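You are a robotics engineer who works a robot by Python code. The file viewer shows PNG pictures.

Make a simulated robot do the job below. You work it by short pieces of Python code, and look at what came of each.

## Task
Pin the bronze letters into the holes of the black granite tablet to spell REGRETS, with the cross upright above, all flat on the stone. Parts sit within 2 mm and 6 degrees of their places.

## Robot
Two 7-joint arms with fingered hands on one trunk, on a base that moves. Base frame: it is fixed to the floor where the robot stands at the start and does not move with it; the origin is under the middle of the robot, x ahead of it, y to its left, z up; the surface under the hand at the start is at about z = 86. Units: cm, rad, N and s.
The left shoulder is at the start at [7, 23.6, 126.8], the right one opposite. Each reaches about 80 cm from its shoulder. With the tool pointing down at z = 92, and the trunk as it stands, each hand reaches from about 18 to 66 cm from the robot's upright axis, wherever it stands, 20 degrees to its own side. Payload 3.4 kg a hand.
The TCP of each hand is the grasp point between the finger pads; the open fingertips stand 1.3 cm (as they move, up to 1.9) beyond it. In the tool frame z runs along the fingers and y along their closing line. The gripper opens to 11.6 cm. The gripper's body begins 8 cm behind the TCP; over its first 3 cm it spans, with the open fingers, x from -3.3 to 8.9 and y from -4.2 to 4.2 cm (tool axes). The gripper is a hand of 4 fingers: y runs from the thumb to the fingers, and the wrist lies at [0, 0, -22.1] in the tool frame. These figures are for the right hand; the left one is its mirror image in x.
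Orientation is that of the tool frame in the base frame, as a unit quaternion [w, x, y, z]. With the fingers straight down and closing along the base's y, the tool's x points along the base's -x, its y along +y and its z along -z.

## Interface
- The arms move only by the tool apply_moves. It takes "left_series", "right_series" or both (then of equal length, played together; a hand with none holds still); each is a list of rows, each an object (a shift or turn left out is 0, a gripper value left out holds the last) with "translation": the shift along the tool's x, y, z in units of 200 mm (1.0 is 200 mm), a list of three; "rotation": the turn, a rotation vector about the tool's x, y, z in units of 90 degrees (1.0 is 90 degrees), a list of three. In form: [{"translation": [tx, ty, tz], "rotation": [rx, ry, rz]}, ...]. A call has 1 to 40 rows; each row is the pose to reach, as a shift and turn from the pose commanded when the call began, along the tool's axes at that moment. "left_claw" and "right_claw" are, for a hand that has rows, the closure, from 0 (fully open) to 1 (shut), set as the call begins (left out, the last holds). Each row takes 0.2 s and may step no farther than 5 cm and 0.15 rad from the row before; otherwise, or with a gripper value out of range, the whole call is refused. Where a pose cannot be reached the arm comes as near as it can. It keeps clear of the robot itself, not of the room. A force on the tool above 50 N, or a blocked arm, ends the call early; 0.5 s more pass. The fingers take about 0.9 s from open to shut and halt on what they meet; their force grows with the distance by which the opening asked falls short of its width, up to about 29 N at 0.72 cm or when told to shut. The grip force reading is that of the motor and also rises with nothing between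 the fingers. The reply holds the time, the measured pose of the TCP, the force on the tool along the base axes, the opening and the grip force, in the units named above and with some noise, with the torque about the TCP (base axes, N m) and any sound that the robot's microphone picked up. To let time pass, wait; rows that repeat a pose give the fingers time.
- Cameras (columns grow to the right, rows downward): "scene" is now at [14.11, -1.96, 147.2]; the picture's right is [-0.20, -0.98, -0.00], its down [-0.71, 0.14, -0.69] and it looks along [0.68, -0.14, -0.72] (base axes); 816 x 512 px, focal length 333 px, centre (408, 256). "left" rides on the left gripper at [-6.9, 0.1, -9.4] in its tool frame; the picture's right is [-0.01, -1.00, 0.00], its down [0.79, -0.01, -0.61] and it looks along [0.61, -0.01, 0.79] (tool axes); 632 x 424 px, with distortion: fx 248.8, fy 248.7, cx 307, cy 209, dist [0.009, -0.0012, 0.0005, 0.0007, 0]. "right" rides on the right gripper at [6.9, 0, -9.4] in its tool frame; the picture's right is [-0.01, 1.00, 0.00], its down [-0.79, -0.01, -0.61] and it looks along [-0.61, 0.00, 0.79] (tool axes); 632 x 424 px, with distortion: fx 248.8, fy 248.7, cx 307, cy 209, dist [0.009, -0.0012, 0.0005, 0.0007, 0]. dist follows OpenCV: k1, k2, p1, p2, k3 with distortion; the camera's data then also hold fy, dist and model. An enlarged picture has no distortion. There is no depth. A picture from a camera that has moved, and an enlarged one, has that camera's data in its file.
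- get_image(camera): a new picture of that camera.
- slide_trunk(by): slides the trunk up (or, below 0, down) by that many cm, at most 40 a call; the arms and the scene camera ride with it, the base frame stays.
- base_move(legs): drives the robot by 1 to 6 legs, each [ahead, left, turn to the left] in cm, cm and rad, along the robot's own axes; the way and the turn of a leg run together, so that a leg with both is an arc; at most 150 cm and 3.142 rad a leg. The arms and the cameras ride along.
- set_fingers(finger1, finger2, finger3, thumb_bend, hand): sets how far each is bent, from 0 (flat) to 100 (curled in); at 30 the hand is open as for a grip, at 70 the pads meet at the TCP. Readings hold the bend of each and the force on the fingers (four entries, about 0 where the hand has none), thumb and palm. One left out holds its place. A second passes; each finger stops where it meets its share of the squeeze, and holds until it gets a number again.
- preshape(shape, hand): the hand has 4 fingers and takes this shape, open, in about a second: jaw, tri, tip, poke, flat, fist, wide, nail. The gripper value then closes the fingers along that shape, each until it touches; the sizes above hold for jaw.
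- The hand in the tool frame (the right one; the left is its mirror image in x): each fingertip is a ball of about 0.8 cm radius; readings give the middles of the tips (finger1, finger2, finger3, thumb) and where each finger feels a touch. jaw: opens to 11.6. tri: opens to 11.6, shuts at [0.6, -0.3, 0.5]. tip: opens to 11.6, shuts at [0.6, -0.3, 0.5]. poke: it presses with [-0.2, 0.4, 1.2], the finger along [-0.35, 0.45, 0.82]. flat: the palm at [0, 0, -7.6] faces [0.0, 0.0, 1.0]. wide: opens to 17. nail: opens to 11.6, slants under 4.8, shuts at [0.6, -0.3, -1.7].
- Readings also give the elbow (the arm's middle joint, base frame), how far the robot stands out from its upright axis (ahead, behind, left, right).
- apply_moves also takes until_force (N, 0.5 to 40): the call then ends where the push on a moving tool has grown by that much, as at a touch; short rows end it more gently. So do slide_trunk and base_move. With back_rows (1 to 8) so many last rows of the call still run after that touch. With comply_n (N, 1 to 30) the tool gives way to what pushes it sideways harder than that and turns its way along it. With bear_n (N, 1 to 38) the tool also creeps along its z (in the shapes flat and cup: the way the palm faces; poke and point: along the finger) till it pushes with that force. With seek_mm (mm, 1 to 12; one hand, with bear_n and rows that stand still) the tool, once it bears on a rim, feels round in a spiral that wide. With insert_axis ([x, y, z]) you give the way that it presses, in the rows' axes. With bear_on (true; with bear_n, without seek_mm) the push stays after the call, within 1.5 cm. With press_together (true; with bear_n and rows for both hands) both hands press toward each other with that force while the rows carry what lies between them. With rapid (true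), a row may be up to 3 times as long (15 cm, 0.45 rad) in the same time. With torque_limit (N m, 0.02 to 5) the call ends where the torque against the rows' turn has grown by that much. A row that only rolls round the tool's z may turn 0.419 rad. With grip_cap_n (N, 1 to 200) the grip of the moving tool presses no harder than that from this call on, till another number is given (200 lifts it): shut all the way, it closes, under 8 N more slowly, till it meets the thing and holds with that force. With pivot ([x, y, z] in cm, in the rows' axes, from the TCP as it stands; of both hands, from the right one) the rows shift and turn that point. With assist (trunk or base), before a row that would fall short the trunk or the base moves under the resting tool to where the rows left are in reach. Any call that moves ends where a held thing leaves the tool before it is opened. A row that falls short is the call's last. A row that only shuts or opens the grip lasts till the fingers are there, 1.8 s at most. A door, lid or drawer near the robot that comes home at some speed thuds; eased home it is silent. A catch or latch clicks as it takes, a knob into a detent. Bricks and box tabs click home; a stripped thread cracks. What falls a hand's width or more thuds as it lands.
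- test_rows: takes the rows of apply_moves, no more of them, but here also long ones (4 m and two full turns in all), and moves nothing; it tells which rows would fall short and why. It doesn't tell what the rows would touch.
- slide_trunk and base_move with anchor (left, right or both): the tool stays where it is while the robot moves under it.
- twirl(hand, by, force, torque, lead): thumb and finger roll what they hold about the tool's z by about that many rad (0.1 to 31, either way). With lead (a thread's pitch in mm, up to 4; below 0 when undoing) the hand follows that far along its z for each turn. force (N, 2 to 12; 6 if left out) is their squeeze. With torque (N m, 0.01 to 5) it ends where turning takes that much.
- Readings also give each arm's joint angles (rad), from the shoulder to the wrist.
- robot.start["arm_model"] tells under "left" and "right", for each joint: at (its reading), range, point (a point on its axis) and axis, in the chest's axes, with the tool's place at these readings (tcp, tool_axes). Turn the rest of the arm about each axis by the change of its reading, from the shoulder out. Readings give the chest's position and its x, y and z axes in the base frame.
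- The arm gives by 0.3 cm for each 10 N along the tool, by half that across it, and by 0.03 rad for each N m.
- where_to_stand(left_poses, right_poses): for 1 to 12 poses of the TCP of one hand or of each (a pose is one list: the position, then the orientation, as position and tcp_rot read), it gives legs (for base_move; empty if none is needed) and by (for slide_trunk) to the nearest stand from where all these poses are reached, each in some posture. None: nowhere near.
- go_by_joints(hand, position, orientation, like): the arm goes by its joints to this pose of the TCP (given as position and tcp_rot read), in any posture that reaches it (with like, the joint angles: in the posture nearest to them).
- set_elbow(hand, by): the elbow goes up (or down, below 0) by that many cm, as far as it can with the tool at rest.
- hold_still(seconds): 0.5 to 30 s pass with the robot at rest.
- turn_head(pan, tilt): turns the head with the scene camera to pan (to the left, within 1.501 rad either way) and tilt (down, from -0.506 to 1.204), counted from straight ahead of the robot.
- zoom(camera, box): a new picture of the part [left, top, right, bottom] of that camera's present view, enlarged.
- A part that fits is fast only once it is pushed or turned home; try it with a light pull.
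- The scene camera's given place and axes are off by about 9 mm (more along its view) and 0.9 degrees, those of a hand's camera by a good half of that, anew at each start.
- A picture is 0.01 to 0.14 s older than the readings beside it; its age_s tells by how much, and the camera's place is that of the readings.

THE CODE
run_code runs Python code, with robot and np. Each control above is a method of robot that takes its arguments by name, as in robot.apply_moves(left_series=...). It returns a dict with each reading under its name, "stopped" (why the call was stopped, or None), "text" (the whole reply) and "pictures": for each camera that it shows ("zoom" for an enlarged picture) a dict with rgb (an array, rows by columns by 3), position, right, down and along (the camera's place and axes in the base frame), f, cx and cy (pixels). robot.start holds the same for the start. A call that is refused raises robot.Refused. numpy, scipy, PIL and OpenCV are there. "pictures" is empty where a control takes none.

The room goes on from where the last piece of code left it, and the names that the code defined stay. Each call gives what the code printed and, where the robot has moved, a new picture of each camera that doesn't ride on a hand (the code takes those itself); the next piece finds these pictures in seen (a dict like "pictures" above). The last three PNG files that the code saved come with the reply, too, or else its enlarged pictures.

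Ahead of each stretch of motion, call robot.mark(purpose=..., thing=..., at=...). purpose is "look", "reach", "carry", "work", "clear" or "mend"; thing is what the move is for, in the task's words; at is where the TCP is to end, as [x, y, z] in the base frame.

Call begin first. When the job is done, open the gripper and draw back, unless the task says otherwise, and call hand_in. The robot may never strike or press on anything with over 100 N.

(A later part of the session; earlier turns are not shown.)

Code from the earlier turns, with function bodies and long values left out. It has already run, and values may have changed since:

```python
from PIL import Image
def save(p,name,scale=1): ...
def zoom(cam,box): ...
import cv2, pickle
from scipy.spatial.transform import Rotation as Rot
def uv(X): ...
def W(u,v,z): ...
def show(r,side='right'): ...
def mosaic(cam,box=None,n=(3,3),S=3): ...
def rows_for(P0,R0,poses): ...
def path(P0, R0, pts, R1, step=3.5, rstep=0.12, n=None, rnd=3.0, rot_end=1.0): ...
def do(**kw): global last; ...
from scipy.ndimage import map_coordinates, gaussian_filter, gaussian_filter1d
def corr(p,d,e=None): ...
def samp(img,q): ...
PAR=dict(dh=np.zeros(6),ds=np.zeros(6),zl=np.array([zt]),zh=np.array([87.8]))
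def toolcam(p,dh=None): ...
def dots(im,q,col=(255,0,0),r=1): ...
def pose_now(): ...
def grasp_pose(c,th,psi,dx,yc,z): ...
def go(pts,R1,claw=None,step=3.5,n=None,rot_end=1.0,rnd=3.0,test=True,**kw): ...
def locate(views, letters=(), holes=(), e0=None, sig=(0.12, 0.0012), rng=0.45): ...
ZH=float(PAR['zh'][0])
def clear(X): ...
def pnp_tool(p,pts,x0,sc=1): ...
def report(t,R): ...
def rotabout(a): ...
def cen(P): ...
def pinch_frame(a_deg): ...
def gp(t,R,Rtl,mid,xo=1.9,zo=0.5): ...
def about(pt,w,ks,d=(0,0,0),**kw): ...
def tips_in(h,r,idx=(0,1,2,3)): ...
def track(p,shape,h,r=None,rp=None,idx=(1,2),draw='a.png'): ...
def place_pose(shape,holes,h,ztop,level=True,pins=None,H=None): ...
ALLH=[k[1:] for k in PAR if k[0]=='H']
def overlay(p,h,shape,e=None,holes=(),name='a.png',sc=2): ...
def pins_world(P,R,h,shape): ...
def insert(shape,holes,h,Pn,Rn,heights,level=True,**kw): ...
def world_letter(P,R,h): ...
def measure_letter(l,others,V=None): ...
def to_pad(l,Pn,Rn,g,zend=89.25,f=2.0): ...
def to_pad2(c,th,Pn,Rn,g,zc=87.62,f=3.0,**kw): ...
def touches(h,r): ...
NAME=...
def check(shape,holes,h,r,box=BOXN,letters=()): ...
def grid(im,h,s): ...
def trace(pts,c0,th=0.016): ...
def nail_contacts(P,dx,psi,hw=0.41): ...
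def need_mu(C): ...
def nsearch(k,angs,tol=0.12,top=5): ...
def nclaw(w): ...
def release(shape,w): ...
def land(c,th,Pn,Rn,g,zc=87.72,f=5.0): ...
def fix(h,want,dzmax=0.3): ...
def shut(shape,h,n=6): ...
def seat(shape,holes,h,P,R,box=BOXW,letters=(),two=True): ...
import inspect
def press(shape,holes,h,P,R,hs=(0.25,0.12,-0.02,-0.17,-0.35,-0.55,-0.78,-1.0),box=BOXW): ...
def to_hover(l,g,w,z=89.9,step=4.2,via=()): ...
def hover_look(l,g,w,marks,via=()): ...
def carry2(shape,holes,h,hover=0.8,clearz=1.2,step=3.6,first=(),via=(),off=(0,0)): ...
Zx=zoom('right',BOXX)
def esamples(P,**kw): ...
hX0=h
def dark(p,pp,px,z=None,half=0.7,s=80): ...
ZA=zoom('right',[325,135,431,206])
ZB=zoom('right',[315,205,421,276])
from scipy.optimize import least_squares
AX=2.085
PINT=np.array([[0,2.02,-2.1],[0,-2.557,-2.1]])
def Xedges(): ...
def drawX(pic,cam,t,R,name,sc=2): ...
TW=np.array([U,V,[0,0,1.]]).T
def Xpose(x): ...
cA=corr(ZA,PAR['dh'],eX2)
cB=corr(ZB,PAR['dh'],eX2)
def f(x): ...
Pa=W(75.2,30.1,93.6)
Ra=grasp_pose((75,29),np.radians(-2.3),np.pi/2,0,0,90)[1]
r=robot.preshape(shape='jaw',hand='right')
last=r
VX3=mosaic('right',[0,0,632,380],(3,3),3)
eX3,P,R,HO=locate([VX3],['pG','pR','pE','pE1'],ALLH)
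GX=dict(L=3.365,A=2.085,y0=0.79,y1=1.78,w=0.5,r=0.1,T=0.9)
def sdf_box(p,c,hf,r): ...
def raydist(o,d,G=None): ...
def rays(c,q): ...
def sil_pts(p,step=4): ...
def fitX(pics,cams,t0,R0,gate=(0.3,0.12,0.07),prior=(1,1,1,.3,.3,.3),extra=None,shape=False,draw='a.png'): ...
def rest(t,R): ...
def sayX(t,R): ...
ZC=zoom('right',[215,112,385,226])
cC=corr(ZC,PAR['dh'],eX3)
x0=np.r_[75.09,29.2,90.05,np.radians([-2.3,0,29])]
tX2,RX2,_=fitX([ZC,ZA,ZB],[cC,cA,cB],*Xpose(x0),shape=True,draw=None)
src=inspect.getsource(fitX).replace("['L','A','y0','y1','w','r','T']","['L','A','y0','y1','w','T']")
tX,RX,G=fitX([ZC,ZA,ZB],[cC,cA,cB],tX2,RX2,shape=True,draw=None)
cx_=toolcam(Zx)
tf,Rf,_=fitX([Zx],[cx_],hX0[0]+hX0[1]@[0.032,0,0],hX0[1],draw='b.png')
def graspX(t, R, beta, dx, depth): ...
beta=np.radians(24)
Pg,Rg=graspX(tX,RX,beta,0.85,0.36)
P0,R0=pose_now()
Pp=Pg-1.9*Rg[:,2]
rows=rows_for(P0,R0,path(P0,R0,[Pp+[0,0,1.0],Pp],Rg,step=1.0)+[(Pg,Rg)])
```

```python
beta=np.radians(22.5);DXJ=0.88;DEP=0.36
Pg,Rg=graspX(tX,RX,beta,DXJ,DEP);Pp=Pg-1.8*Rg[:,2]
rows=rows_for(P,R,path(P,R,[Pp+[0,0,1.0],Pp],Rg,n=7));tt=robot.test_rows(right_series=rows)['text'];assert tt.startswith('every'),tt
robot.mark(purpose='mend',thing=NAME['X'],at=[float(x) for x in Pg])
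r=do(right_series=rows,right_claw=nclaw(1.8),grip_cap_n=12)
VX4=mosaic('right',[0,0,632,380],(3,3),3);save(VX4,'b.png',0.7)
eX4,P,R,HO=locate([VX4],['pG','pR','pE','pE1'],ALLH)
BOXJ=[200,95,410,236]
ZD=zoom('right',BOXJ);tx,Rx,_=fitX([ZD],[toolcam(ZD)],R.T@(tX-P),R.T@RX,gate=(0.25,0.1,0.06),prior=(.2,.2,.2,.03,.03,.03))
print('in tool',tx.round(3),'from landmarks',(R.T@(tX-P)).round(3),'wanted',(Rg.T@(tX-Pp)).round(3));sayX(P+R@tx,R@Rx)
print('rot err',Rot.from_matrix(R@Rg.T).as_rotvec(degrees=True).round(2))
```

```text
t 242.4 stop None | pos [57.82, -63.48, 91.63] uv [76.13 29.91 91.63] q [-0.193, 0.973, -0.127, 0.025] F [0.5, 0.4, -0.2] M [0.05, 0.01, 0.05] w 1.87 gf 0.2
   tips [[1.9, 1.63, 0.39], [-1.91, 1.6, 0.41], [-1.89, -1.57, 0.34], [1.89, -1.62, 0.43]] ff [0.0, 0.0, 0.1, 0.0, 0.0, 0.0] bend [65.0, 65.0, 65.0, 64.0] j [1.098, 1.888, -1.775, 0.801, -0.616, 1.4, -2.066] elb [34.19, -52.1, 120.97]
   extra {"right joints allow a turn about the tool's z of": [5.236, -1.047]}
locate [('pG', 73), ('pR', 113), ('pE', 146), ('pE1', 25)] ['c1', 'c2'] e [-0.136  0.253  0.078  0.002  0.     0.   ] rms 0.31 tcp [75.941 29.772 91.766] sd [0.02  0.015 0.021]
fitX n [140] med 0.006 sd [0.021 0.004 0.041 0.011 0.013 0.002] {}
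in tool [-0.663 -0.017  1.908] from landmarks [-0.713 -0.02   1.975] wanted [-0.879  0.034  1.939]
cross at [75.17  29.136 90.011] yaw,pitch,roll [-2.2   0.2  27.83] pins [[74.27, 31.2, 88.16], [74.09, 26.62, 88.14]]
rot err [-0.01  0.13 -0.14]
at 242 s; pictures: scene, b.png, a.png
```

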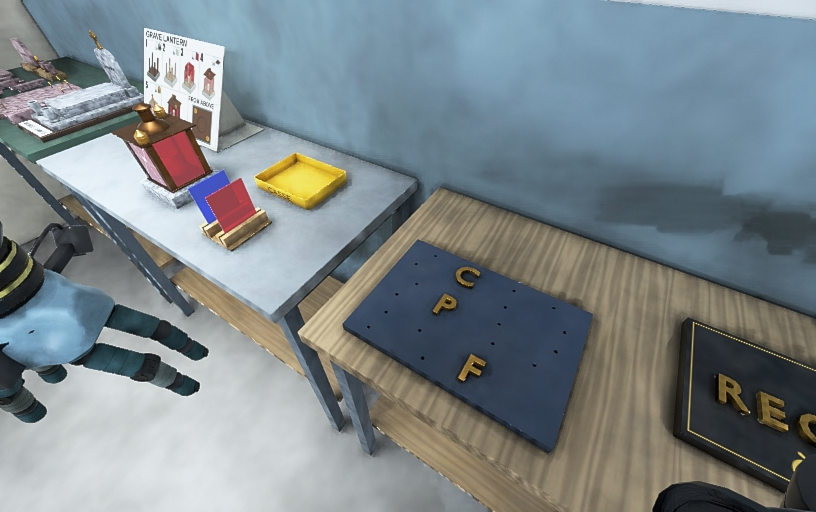

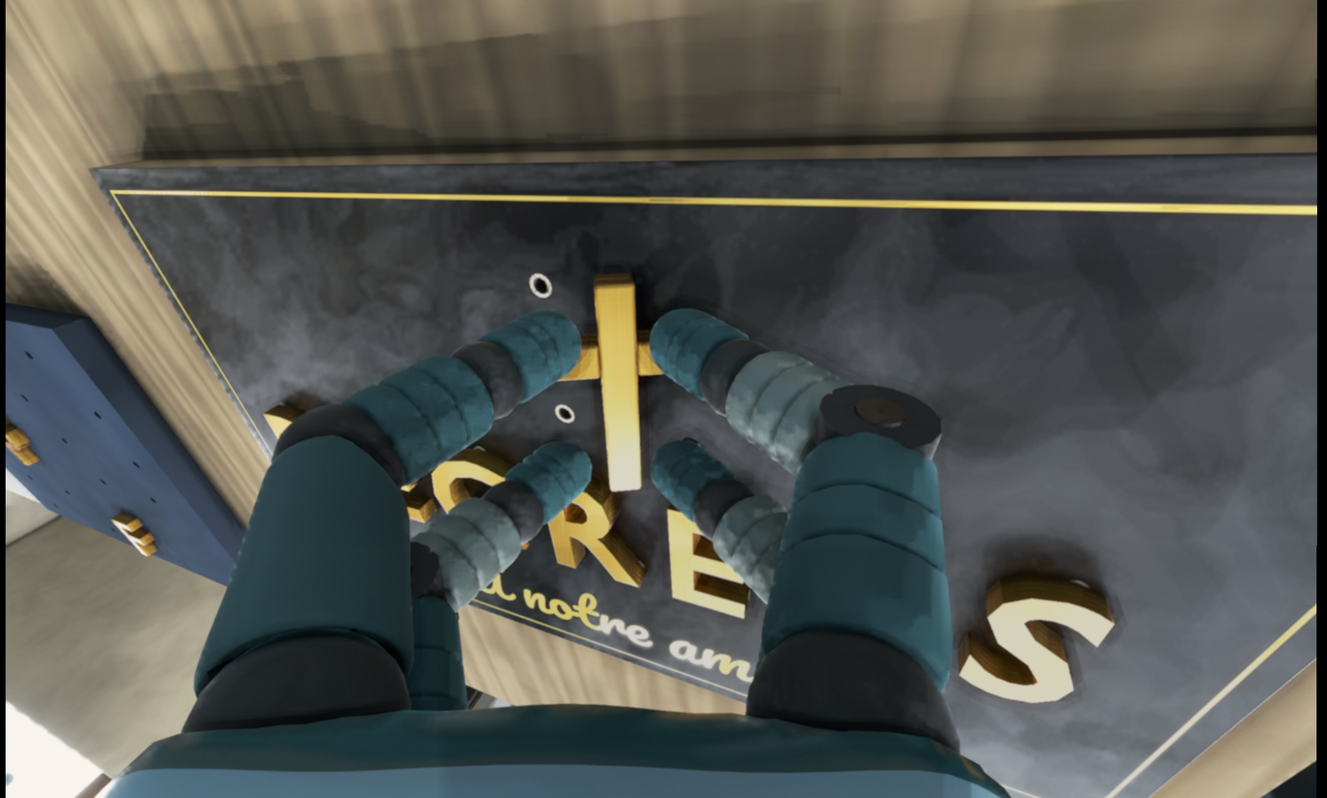

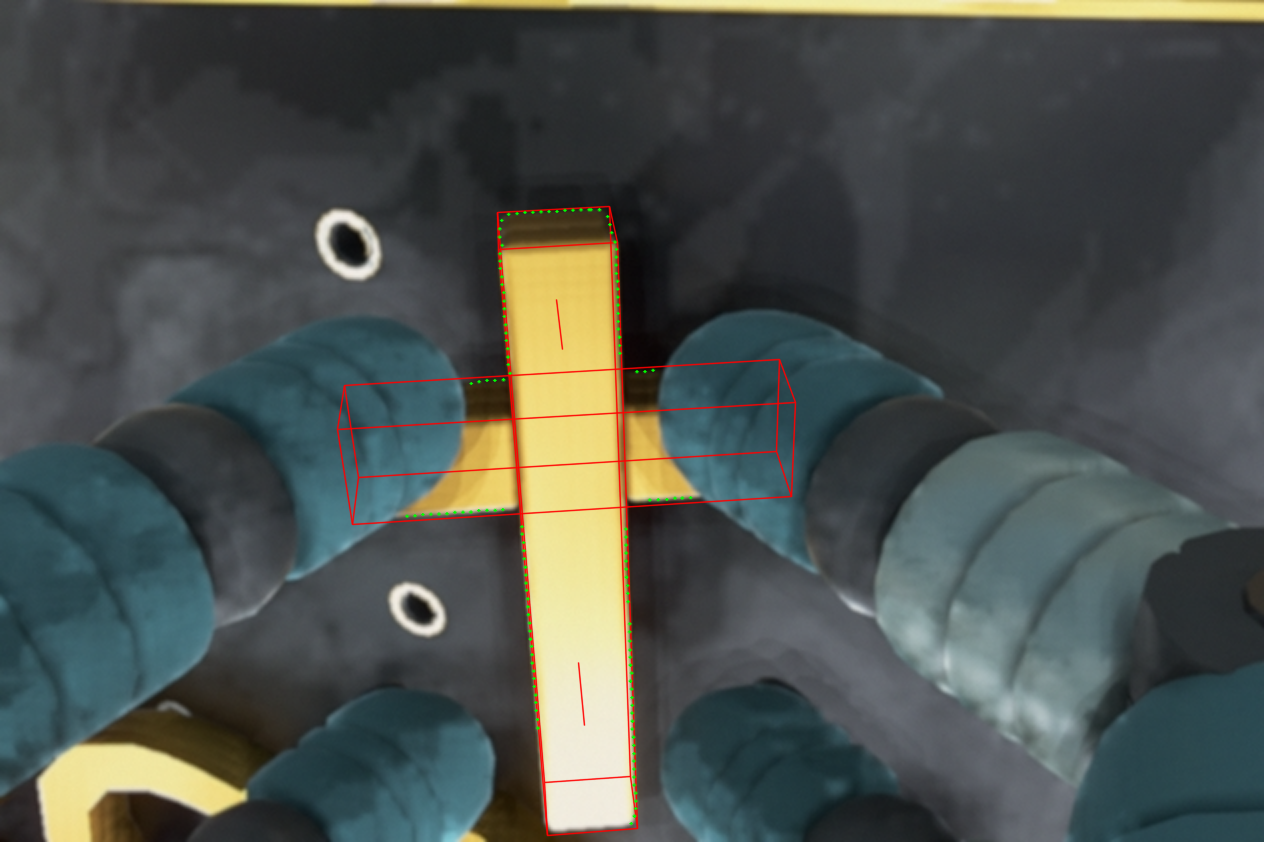

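```python
tX=(tX+P+R@tx)/2
Pg,Rg=graspX(tX,RX,beta,0.9,0.42);Pg=Pg+0.11*Rg[:,2]
ps=[(Pg-d*Rg[:,2],Rg) for d in(1.6,1.2,0.8,0.45,0.2,0.06,0.0)]
r=do(right_series=rows_for(P,R,ps),until_force=4)
VX5=mosaic('right',[0,0,632,380],(3,3),3);save(VX5,'b.png',0.7)
eX5,P,R,HO=locate([VX5],['pG','pR','pE','pE1'],ALLH)
BOXJ=[190,112,424,269]
ZD=zoom('right',BOXJ);tx,Rx,_=fitX([ZD],[toolcam(ZD)],R.T@(tX-P),R.T@RX,gate=(0.25,0.1,0.06),prior=(.2,.2,.2,.03,.03,.03))
print('in tool',tx.round(3),'from landmarks',(R.T@(tX-P)).round(3),'wanted',(Rg.T@(tX-Pg)).round(3));sayX(P+R@tx,R@Rx);tips_in((tx,Rx),r)
```

```text
t 244.2 stop None | pos [58.22, -62.76, 89.96] uv [75.34 30.15 89.96] q [-0.192, 0.973, -0.127, 0.024] F [0.8, -1.3, 2.8] M [-0.03, 0.0, 0.0] w 1.87 gf 0.1
   tips [[1.92, 1.67, 0.44], [-1.85, 1.66, 0.33], [-1.87, -1.63, 0.4], [1.95, -1.67, 0.51]] ff [1.9, 0.3, 0.0, 0.0, 0.1, 0.0] bend [64.0, 64.0, 64.0, 63.0] j [1.11, 1.864, -1.831, 0.812, -0.585, 1.351, -2.072] elb [34.56, -52.02, 120.11]
   extra {'right_touch': [[1.79, 1.81, 1.4], [-1.97, 1.79, 1.25], None, None], "right joints allow a turn about the tool's z of": [5.236, -1.047]}
locate [('pG', 68), ('pR', 142), ('pE', 169)] [] e [-0.116  0.368  0.152  0.     0.001  0.   ] rms 0.29 tcp [75.212 30.039 90.076] sd [0.023 0.017 0.022]
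fitX n [117] med 0.005 sd [0.018 0.005 0.028 0.007 0.009 0.002] {}
in tool [-0.924  0.009  0.083] from landmarks [-0.929  0.019  0.095] wanted [-0.899  0.04  -0.031]
cross at [75.151 29.117 89.996] yaw,pitch,roll [-1.98  0.04 28.09] pins [[74.23, 31.17, 88.14], [74.07, 26.6, 88.14]]
tip 0 in letter frame [ 1.7   2.84 -0.18]
tip 1 in letter frame [ 1.66 -0.93 -0.08]
tip 2 in letter frame [-1.6  -0.94 -0.48]
tip 3 in letter frame [-1.61  2.88 -0.59]
at 244 s; pictures: scene, b.png, a.png
```

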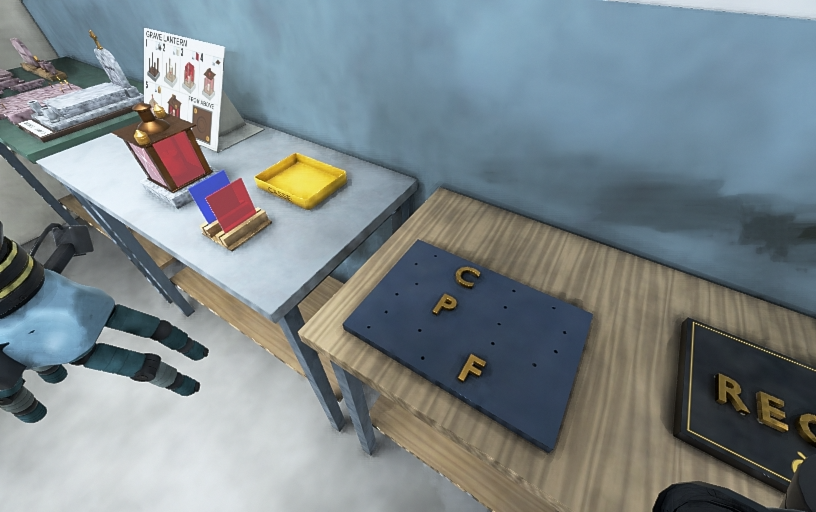

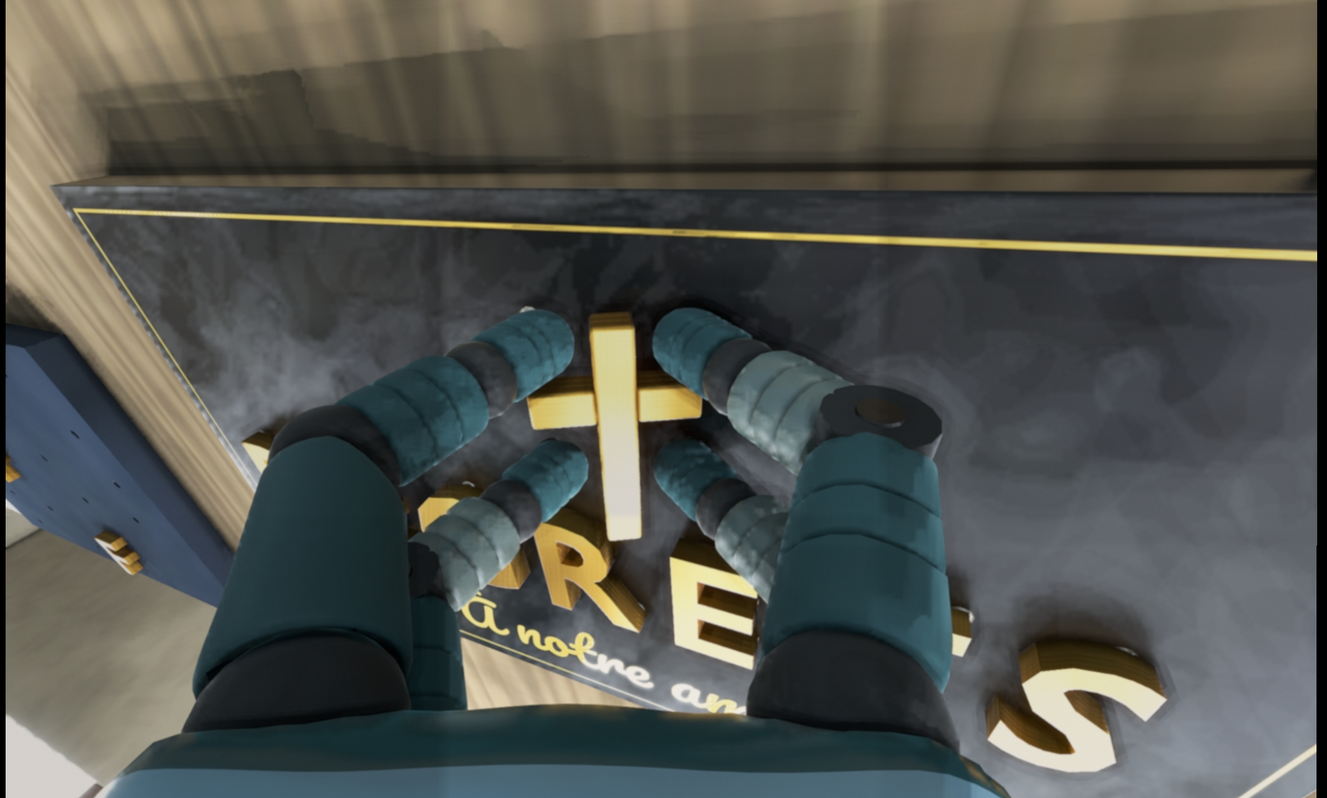

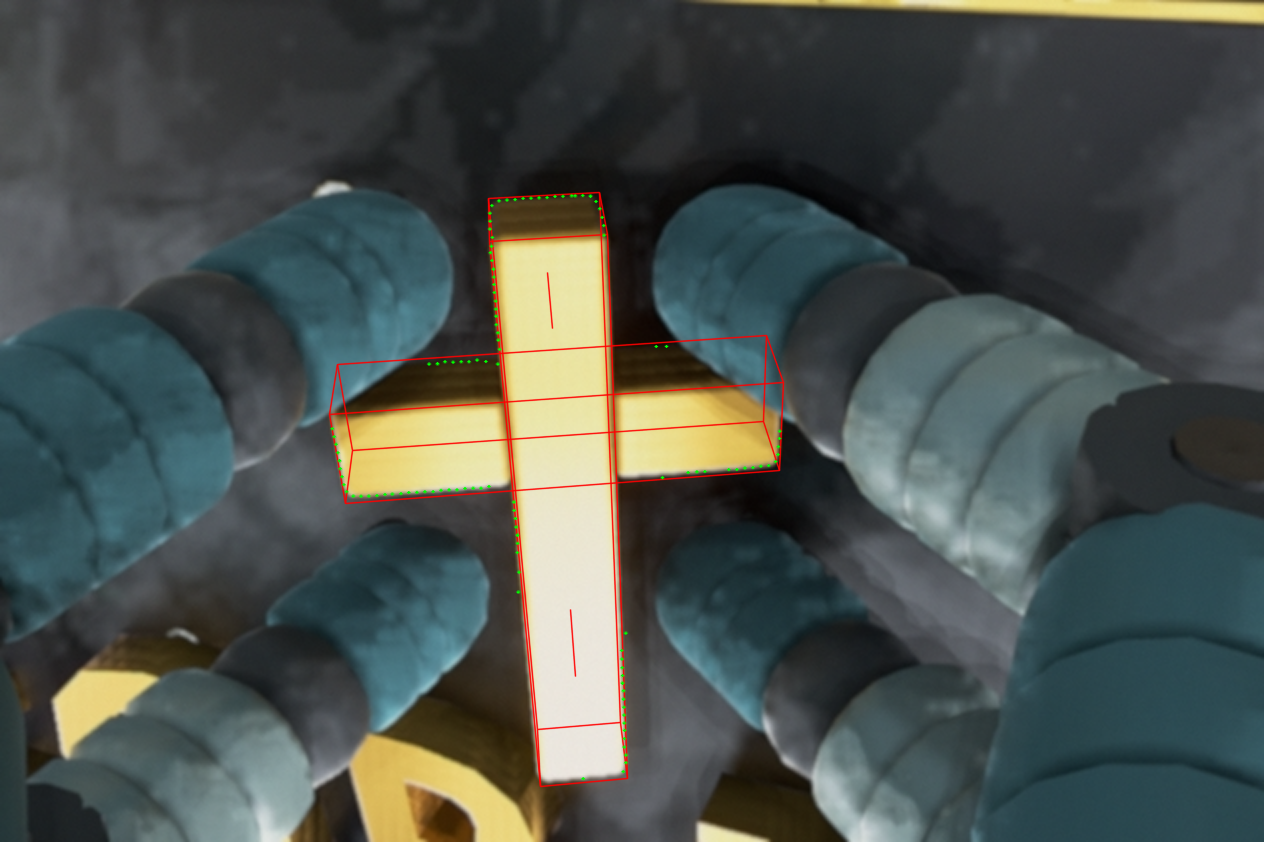

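```python
def lookX(tx,Rx,letters=('pG','pR','pE','pE1'),gate=(0.25,0.1,0.06),prior=(.2,.2,.2,.05,.05,.05)):
    Vw=mosaic('right',[0,0,632,380],(3,3),3);save(Vw,'b.png',0.7)
    e,P,R,HO=locate([Vw],list(letters),ALLH)
    Z=zoom('right',BOXJ);tx,Rx,_=fitX([Z],[toolcam(Z)],tx,Rx,gate=gate,prior=prior)
    print('in tool',tx.round(3),'tilt',np.degrees(Rx[:2,2]).round(2));sayX(P+R@tx,R@Rx);tips_in((tx,Rx),last)
    print('pins - holes',[(uv(P+R@(tx+Rx@p))-np.r_[PAR['H'+k],88.13]).round(2).tolist() for p,k in zip(PINT,('c1','c2'))])
    return tx,Rx,P,R,e,Vw
rows=[{'translation':[0,0,d/20],'rotation':[0,0,0]} for d in(0.02,0.07,0.11,0.11,0.11,0.11,0.11)]
r=do(right_series=rows,right_claw=1.0,grip_cap_n=12)
tx,Rx,P,R,e,VX6=lookX(tx,Rx);touches((tx,Rx),r)
```

```text
t 246.6 stop None | pos [58.21, -62.6, 89.71] uv [75.18 30.1  89.71] q [-0.192, 0.973, -0.127, 0.024] F [0.9, -1.1, 2.8] M [0.0, -0.01, -0.02] w 0.84 gf 12.2
   tips [[1.9, 1.16, 0.32], [-1.88, 1.16, 0.38], [-1.93, -0.97, 0.38], [1.78, -0.94, 0.3]] ff [9.7, 10.7, 10.7, 0.0, 10.1, 0.1] bend [68.0, 68.0, 69.0, 68.0] j [1.108, 1.869, -1.833, 0.827, -0.585, 1.344, -2.066] elb [34.21, -51.95, 120.26]
   extra {'left_mean force': [0.0, 0.51, 0.26], 'right_mean force': [0.54, -0.98, 2.21], 'right_touch': [[1.98, 0.66, 0.27], [-1.89, 0.62, 0.38], [-1.93, -0.37, 0.51], [1.76, -0.34, 0.4]], "right joints allow a turn about the tool's z of": [5.236, -1.047]}
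locate [('pG', 52), ('pR', 130), ('pE', 134)] [] e [-0.167  0.217  0.164  0.002 -0.     0.001] rms 0.26 tcp [75.044 29.979 89.944] sd [0.023 0.019 0.024]
fitX n [73] med 0.004 sd [0.024 0.009 0.033 0.009 0.011 0.004] {}
in tool [-0.92   0.134 -0.137] tilt [-0.32  3.99]
cross at [75.183 29.052 90.02 ] yaw,pitch,roll [-3.62 -0.29 26.39] pins [[74.38, 31.12, 88.13], [74.09, 26.55, 88.15]]
tip 0 in letter frame [ 0.99  2.84 -0.4 ]
tip 1 in letter frame [ 1.08 -0.94 -0.44]
tip 2 in letter frame [-1.04 -1.04 -0.59]
tip 3 in letter frame [-1.1   2.67 -0.53]
pins - holes [[2.47, -0.43, -0.0], [2.12, -0.42, 0.02]]
touch 0 [ 0.49  2.91 -0.39] from tip [ 0.08 -0.5  -0.05]
touch 1 [ 0.54 -0.96 -0.48] from tip [-0.01 -0.54  0.  ]
touch 2 [-0.43 -1.02 -0.68] from tip [0.   0.6  0.13]
touch 3 [-0.5   2.67 -0.58] from tip [-0.02  0.6   0.1 ]
at 247 s; pictures: scene, b.png, a.png
```

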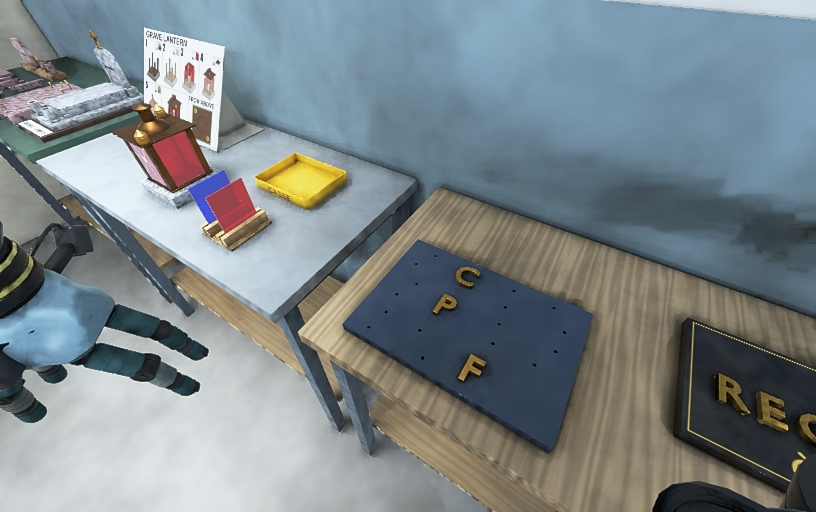

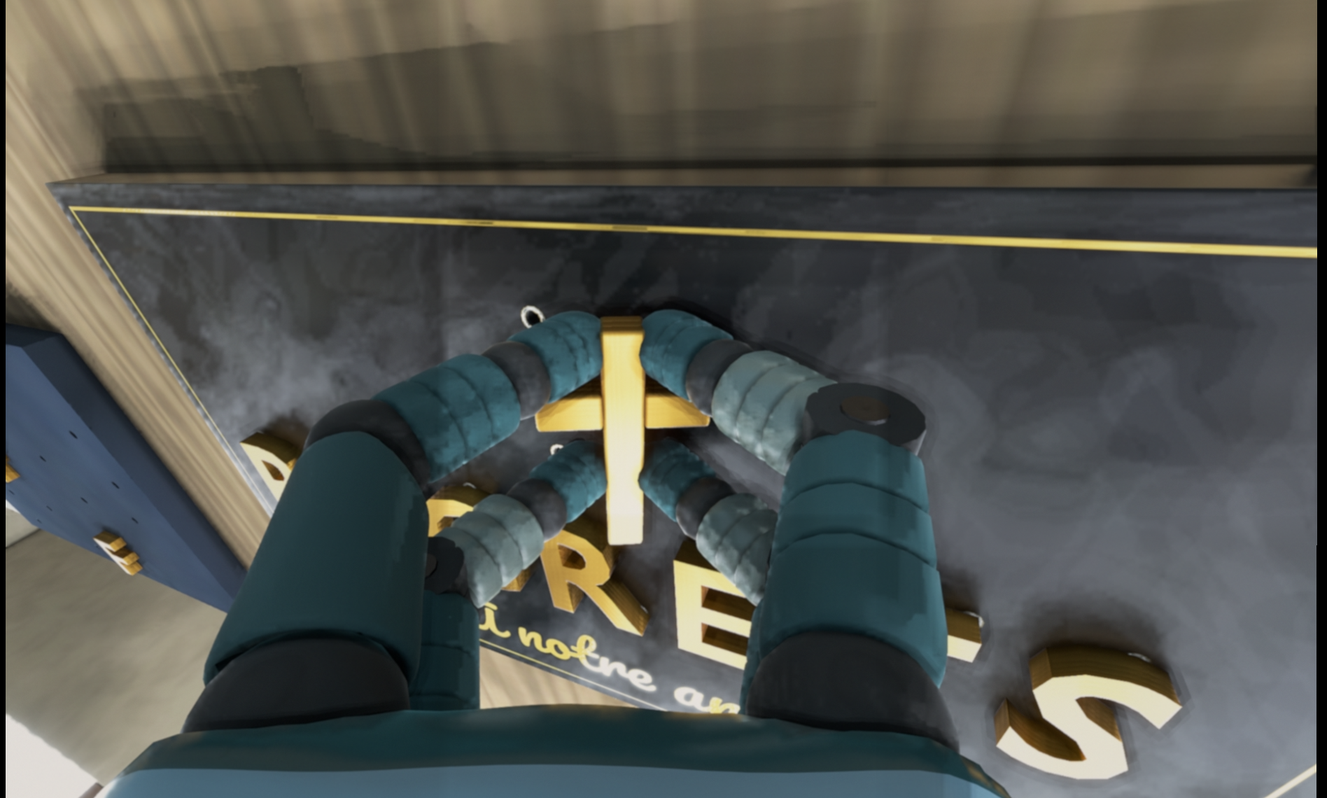

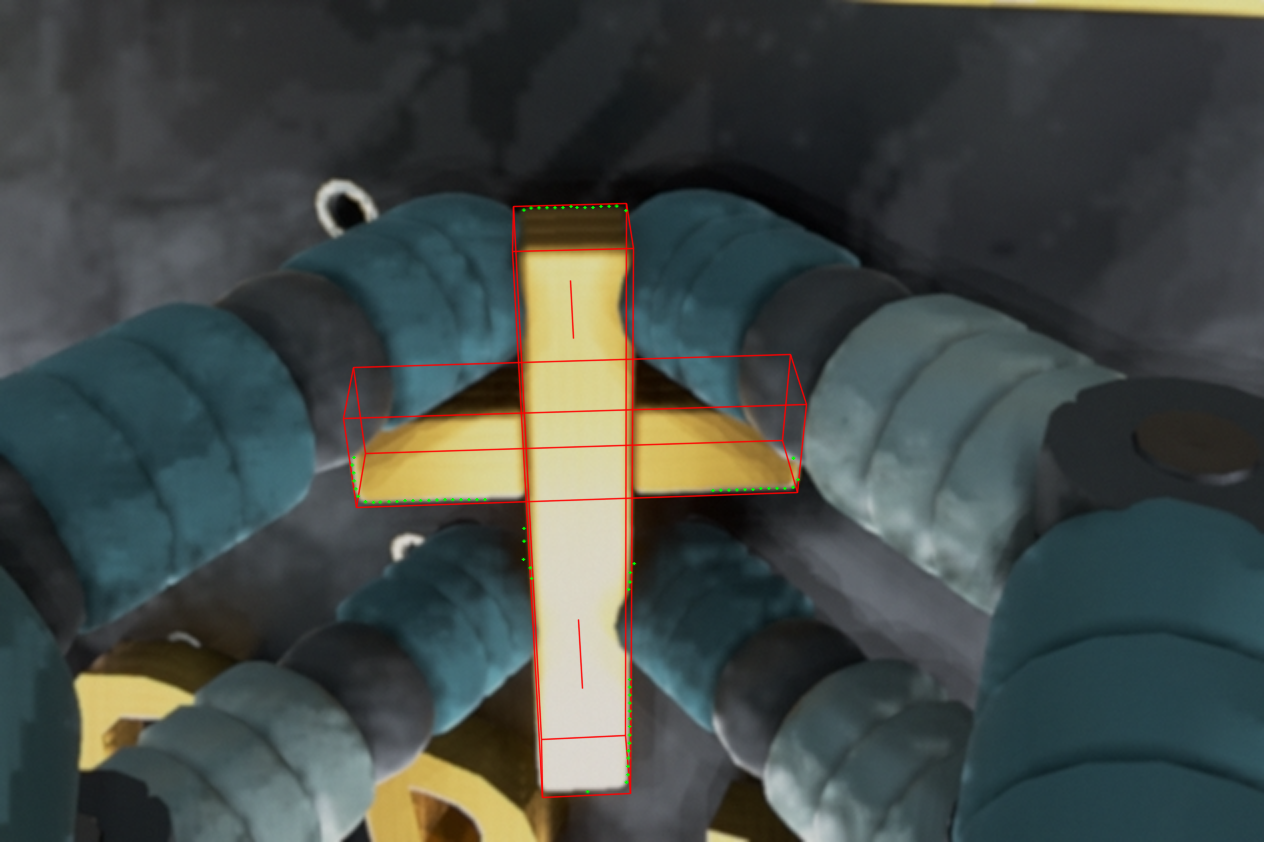

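```python
ZS=88.13
def Xtarget(d,tx,Rx,off=(0,0)):
    Hh=np.array([PAR['Hc1'],PAR['Hc2']]);dh=Hh[0]-Hh[1];a=np.arctan2(dh[1],dh[0])-np.pi/2
    Rw=TW@Rot.from_euler('Z',a).as_matrix();m=W(*(Hh.mean(0)+off),ZS+d)
    Rt=Rw@Rx.T;return m-Rt@(tx+Rx@PINT.mean(0)),Rt
pm=tx+Rx@PINT.mean(0);m0=P+R@pm
Pt,Rt=Xtarget(0.55,tx,Rx);m1=Pt+Rt@pm
ps=[(m0+[0,0,0.25],R),(m0+[0,0,0.65],R)]+path(m0+[0,0,0.65],R,[(m0+m1)/2+[0,0,0.5],m1],Rt,n=7)
ps=[(m-Rr@pm,Rr) for m,Rr in ps];ps=ps+[ps[-1]]
rows=rows_for(P,R,ps[:-1]);tt=robot.test_rows(right_series=rows)['text'];assert tt.startswith('every'),tt
robot.mark(purpose='carry',thing=NAME['X'],at=[float(x) for x in Xtarget(-0.8,tx,Rx)[0]])
r=do(right_series=rows)
tx,Rx,P,R,e,VX7=lookX(tx,Rx);touches((tx,Rx),r)
```

```text
t 249.0 stop None | pos [59.48, -59.56, 90.3] uv [71.94 30.69 90.3 ] q [0.033, 0.995, -0.09, -0.003] F [0.2, -0.2, -1.8] M [0.01, 0.0, -0.02] w 0.77 gf 12.1
   tips [[1.9, 1.16, 0.32], [-1.88, 1.16, 0.38], [-1.93, -0.97, 0.38], [1.96, -0.9, 0.39]] ff [9.4, 10.6, 10.3, 0.1, 9.5, 0.1] bend [68.0, 68.0, 69.0, 68.0] j [0.757, 2.018, -1.405, 1.405, -1.176, 1.08, -1.51] elb [32.96, -51.4, 126.08]
   extra {'right_touch': [[1.91, 0.67, 0.25], [-1.86, 0.6, 0.35], [-1.93, -0.3, 0.33], [1.84, -0.29, 0.53]], "right joints allow a turn about the tool's z of": [5.585, -1.396]}
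locate [('pG', 108), ('pR', 121)] [] e [-0.15   0.183  0.2    0.001  0.001 -0.   ] rms 0.22 tcp [71.757 30.497 90.485] sd [0.039 0.024 0.036]
fitX n [91] med 0.003 sd [0.026 0.006 0.031 0.013 0.039 0.009] {}
in tool [-0.923  0.132 -0.128] tilt [0.56 2.02]
cross at [71.915 29.579 90.623] yaw,pitch,roll [ 0.8  -0.64 -1.88] pins [[71.96, 31.58, 88.5], [72.02, 27.0, 88.55]]
tip 0 in letter frame [ 0.98  2.85 -0.38]
tip 1 in letter frame [ 1.07 -0.93 -0.48]
tip 2 in letter frame [-1.06 -1.03 -0.56]
tip 3 in letter frame [-1.08  2.86 -0.53]
pins - holes [[0.05, 0.03, 0.37], [0.05, 0.03, 0.42]]
touch 0 [ 0.48  2.85 -0.33] from tip [ 0.01 -0.49 -0.07]
touch 1 [ 0.51 -0.92 -0.47] from tip [ 0.02 -0.56 -0.03]
touch 2 [-0.39 -1.01 -0.48] from tip [ 0.    0.67 -0.05]
touch 3 [-0.46  2.76 -0.65] from tip [-0.12  0.61  0.14]
at 249 s; pictures: scene, b.png, a.png
```

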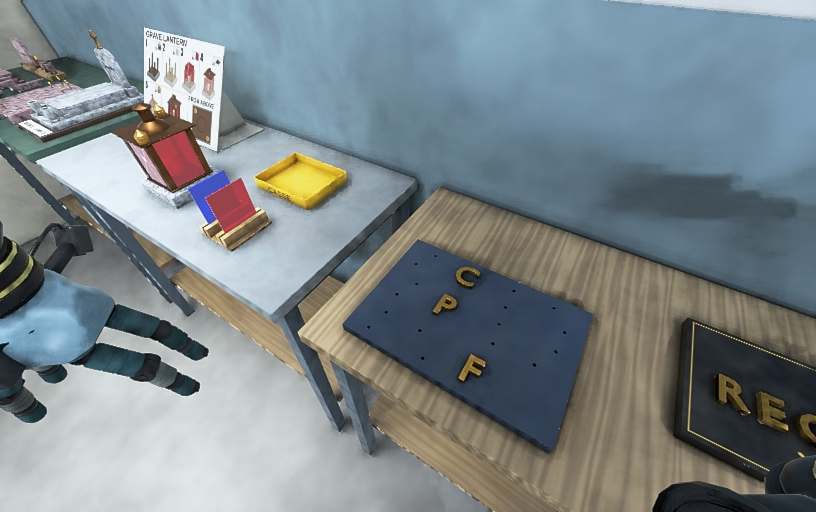

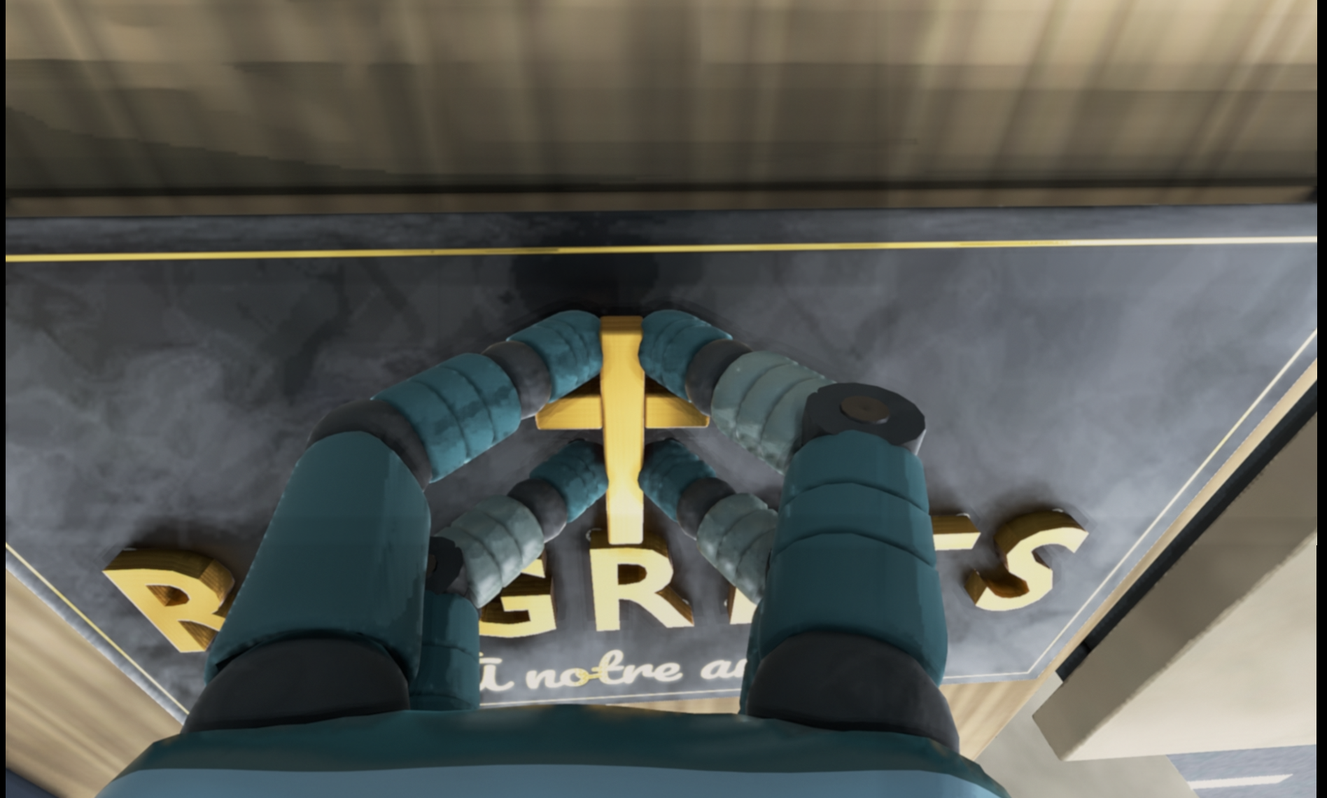

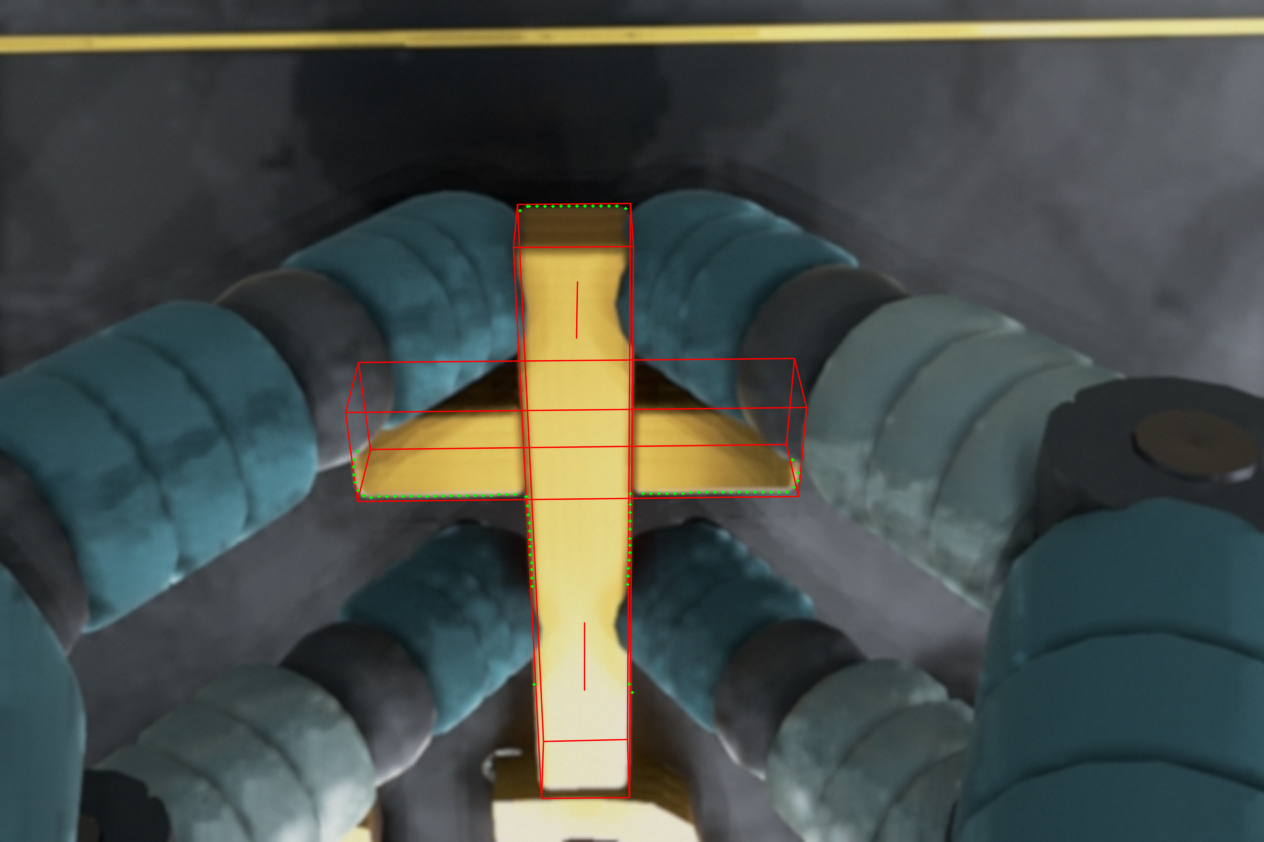

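```python
Rx2=Rot.from_rotvec([np.radians(0.5)*np.sign(1),0,0]).as_matrix()@Rx
print(np.degrees(Rx[:2,2]),np.degrees(Rx2[:2,2]))
if abs(Rx2[1,2])>abs(Rx[1,2]): Rx2=Rot.from_rotvec([-np.radians(0.5),0,0]).as_matrix()@Rx
ps=[Xtarget(d,tx,Rx2,off=(0,-0.03)) for d in(0.3,0.17,0.04,-0.1,-0.25,-0.4,-0.55,-0.68,-0.78,-0.88,-0.98)]
robot.mark(purpose='work',thing=NAME['X'],at=[float(x) for x in Xtarget(-0.7,tx,Rx2)[0]])
r=do(right_series=rows_for(P,R,ps),until_force=4)
tx,Rx,P,R,e,VX8=lookX(tx,Rx);touches((tx,Rx),r)
```

```text
[0.558 2.016] [0.558 2.515]
t 251.8 stop stopped in row 11 (right hand): the force on the tool changed by as much as was asked; the commanded pose now lies on the row's line, as far along as the tool got | pos [59.42, -59.57, 89.41] uv [71.96 30.63 89.41] q [0.013, 0.996, -0.091, 0.001] F [0.5, 0.6, -0.2] M [0.04, -0.03, 0.02] w 0.79 gf 12.7
   tips [[1.9, 1.16, 0.32], [-1.88, 1.16, 0.38], [-1.93, -0.97, 0.38], [1.96, -0.9, 0.39]] ff [10.4, 9.6, 11.3, 0.0, 11.0, 0.1] bend [68.0, 68.0, 69.0, 68.0] j [0.78, 2.005, -1.454, 1.379, -1.124, 1.051, -1.562] elb [33.28, -51.21, 125.3]
   extra {'right_touch': [[1.88, 0.5, 0.29], [-1.8, 0.59, 0.4], [-1.92, -0.44, 0.54], [1.92, -0.4, 0.39]], "right joints allow a turn about the tool's z of": [5.585, -1.396], 'stopped in row 11 (right hand)': "the force on the tool changed by as much as was asked; the commanded pose now lies on the row's line, as far along as the tool got"}
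locate [('pG', 114), ('pR', 123), ('pE', 30)] [] e [-0.16   0.284  0.148 -0.     0.001 -0.   ] rms 0.24 tcp [71.851 30.41  89.476] sd [0.033 0.023 0.03 ]
fitX n [72] med 0.004 sd [0.025 0.008 0.034 0.011 0.039 0.006] {}
in tool [-0.917  0.117 -0.159] tilt [1.44 2.51]
cross at [71.997 29.497 89.634] yaw,pitch,roll [ 0.86 -1.17  0.89] pins [[71.93, 31.47, 87.49], [72.0, 26.9, 87.59]]
tip 0 in letter frame [ 1.    2.85 -0.36]
tip 1 in letter frame [ 1.09 -0.93 -0.52]
tip 2 in letter frame [-1.04 -1.02 -0.61]
tip 3 in letter frame [-1.05  2.87 -0.52]
pins - holes [[0.03, -0.07, -0.64], [0.03, -0.08, -0.54]]
touch 0 [ 0.34  2.81 -0.36] from tip [-0.02 -0.66 -0.03]
touch 1 [ 0.52 -0.86 -0.56] from tip [ 0.08 -0.57  0.02]
touch 2 [-0.5  -1.   -0.75] from tip [0.01 0.53 0.16]
touch 3 [-0.55  2.84 -0.5 ] from tip [-0.04  0.5   0.  ]
at 252 s; pictures: scene, b.png, a.png
```

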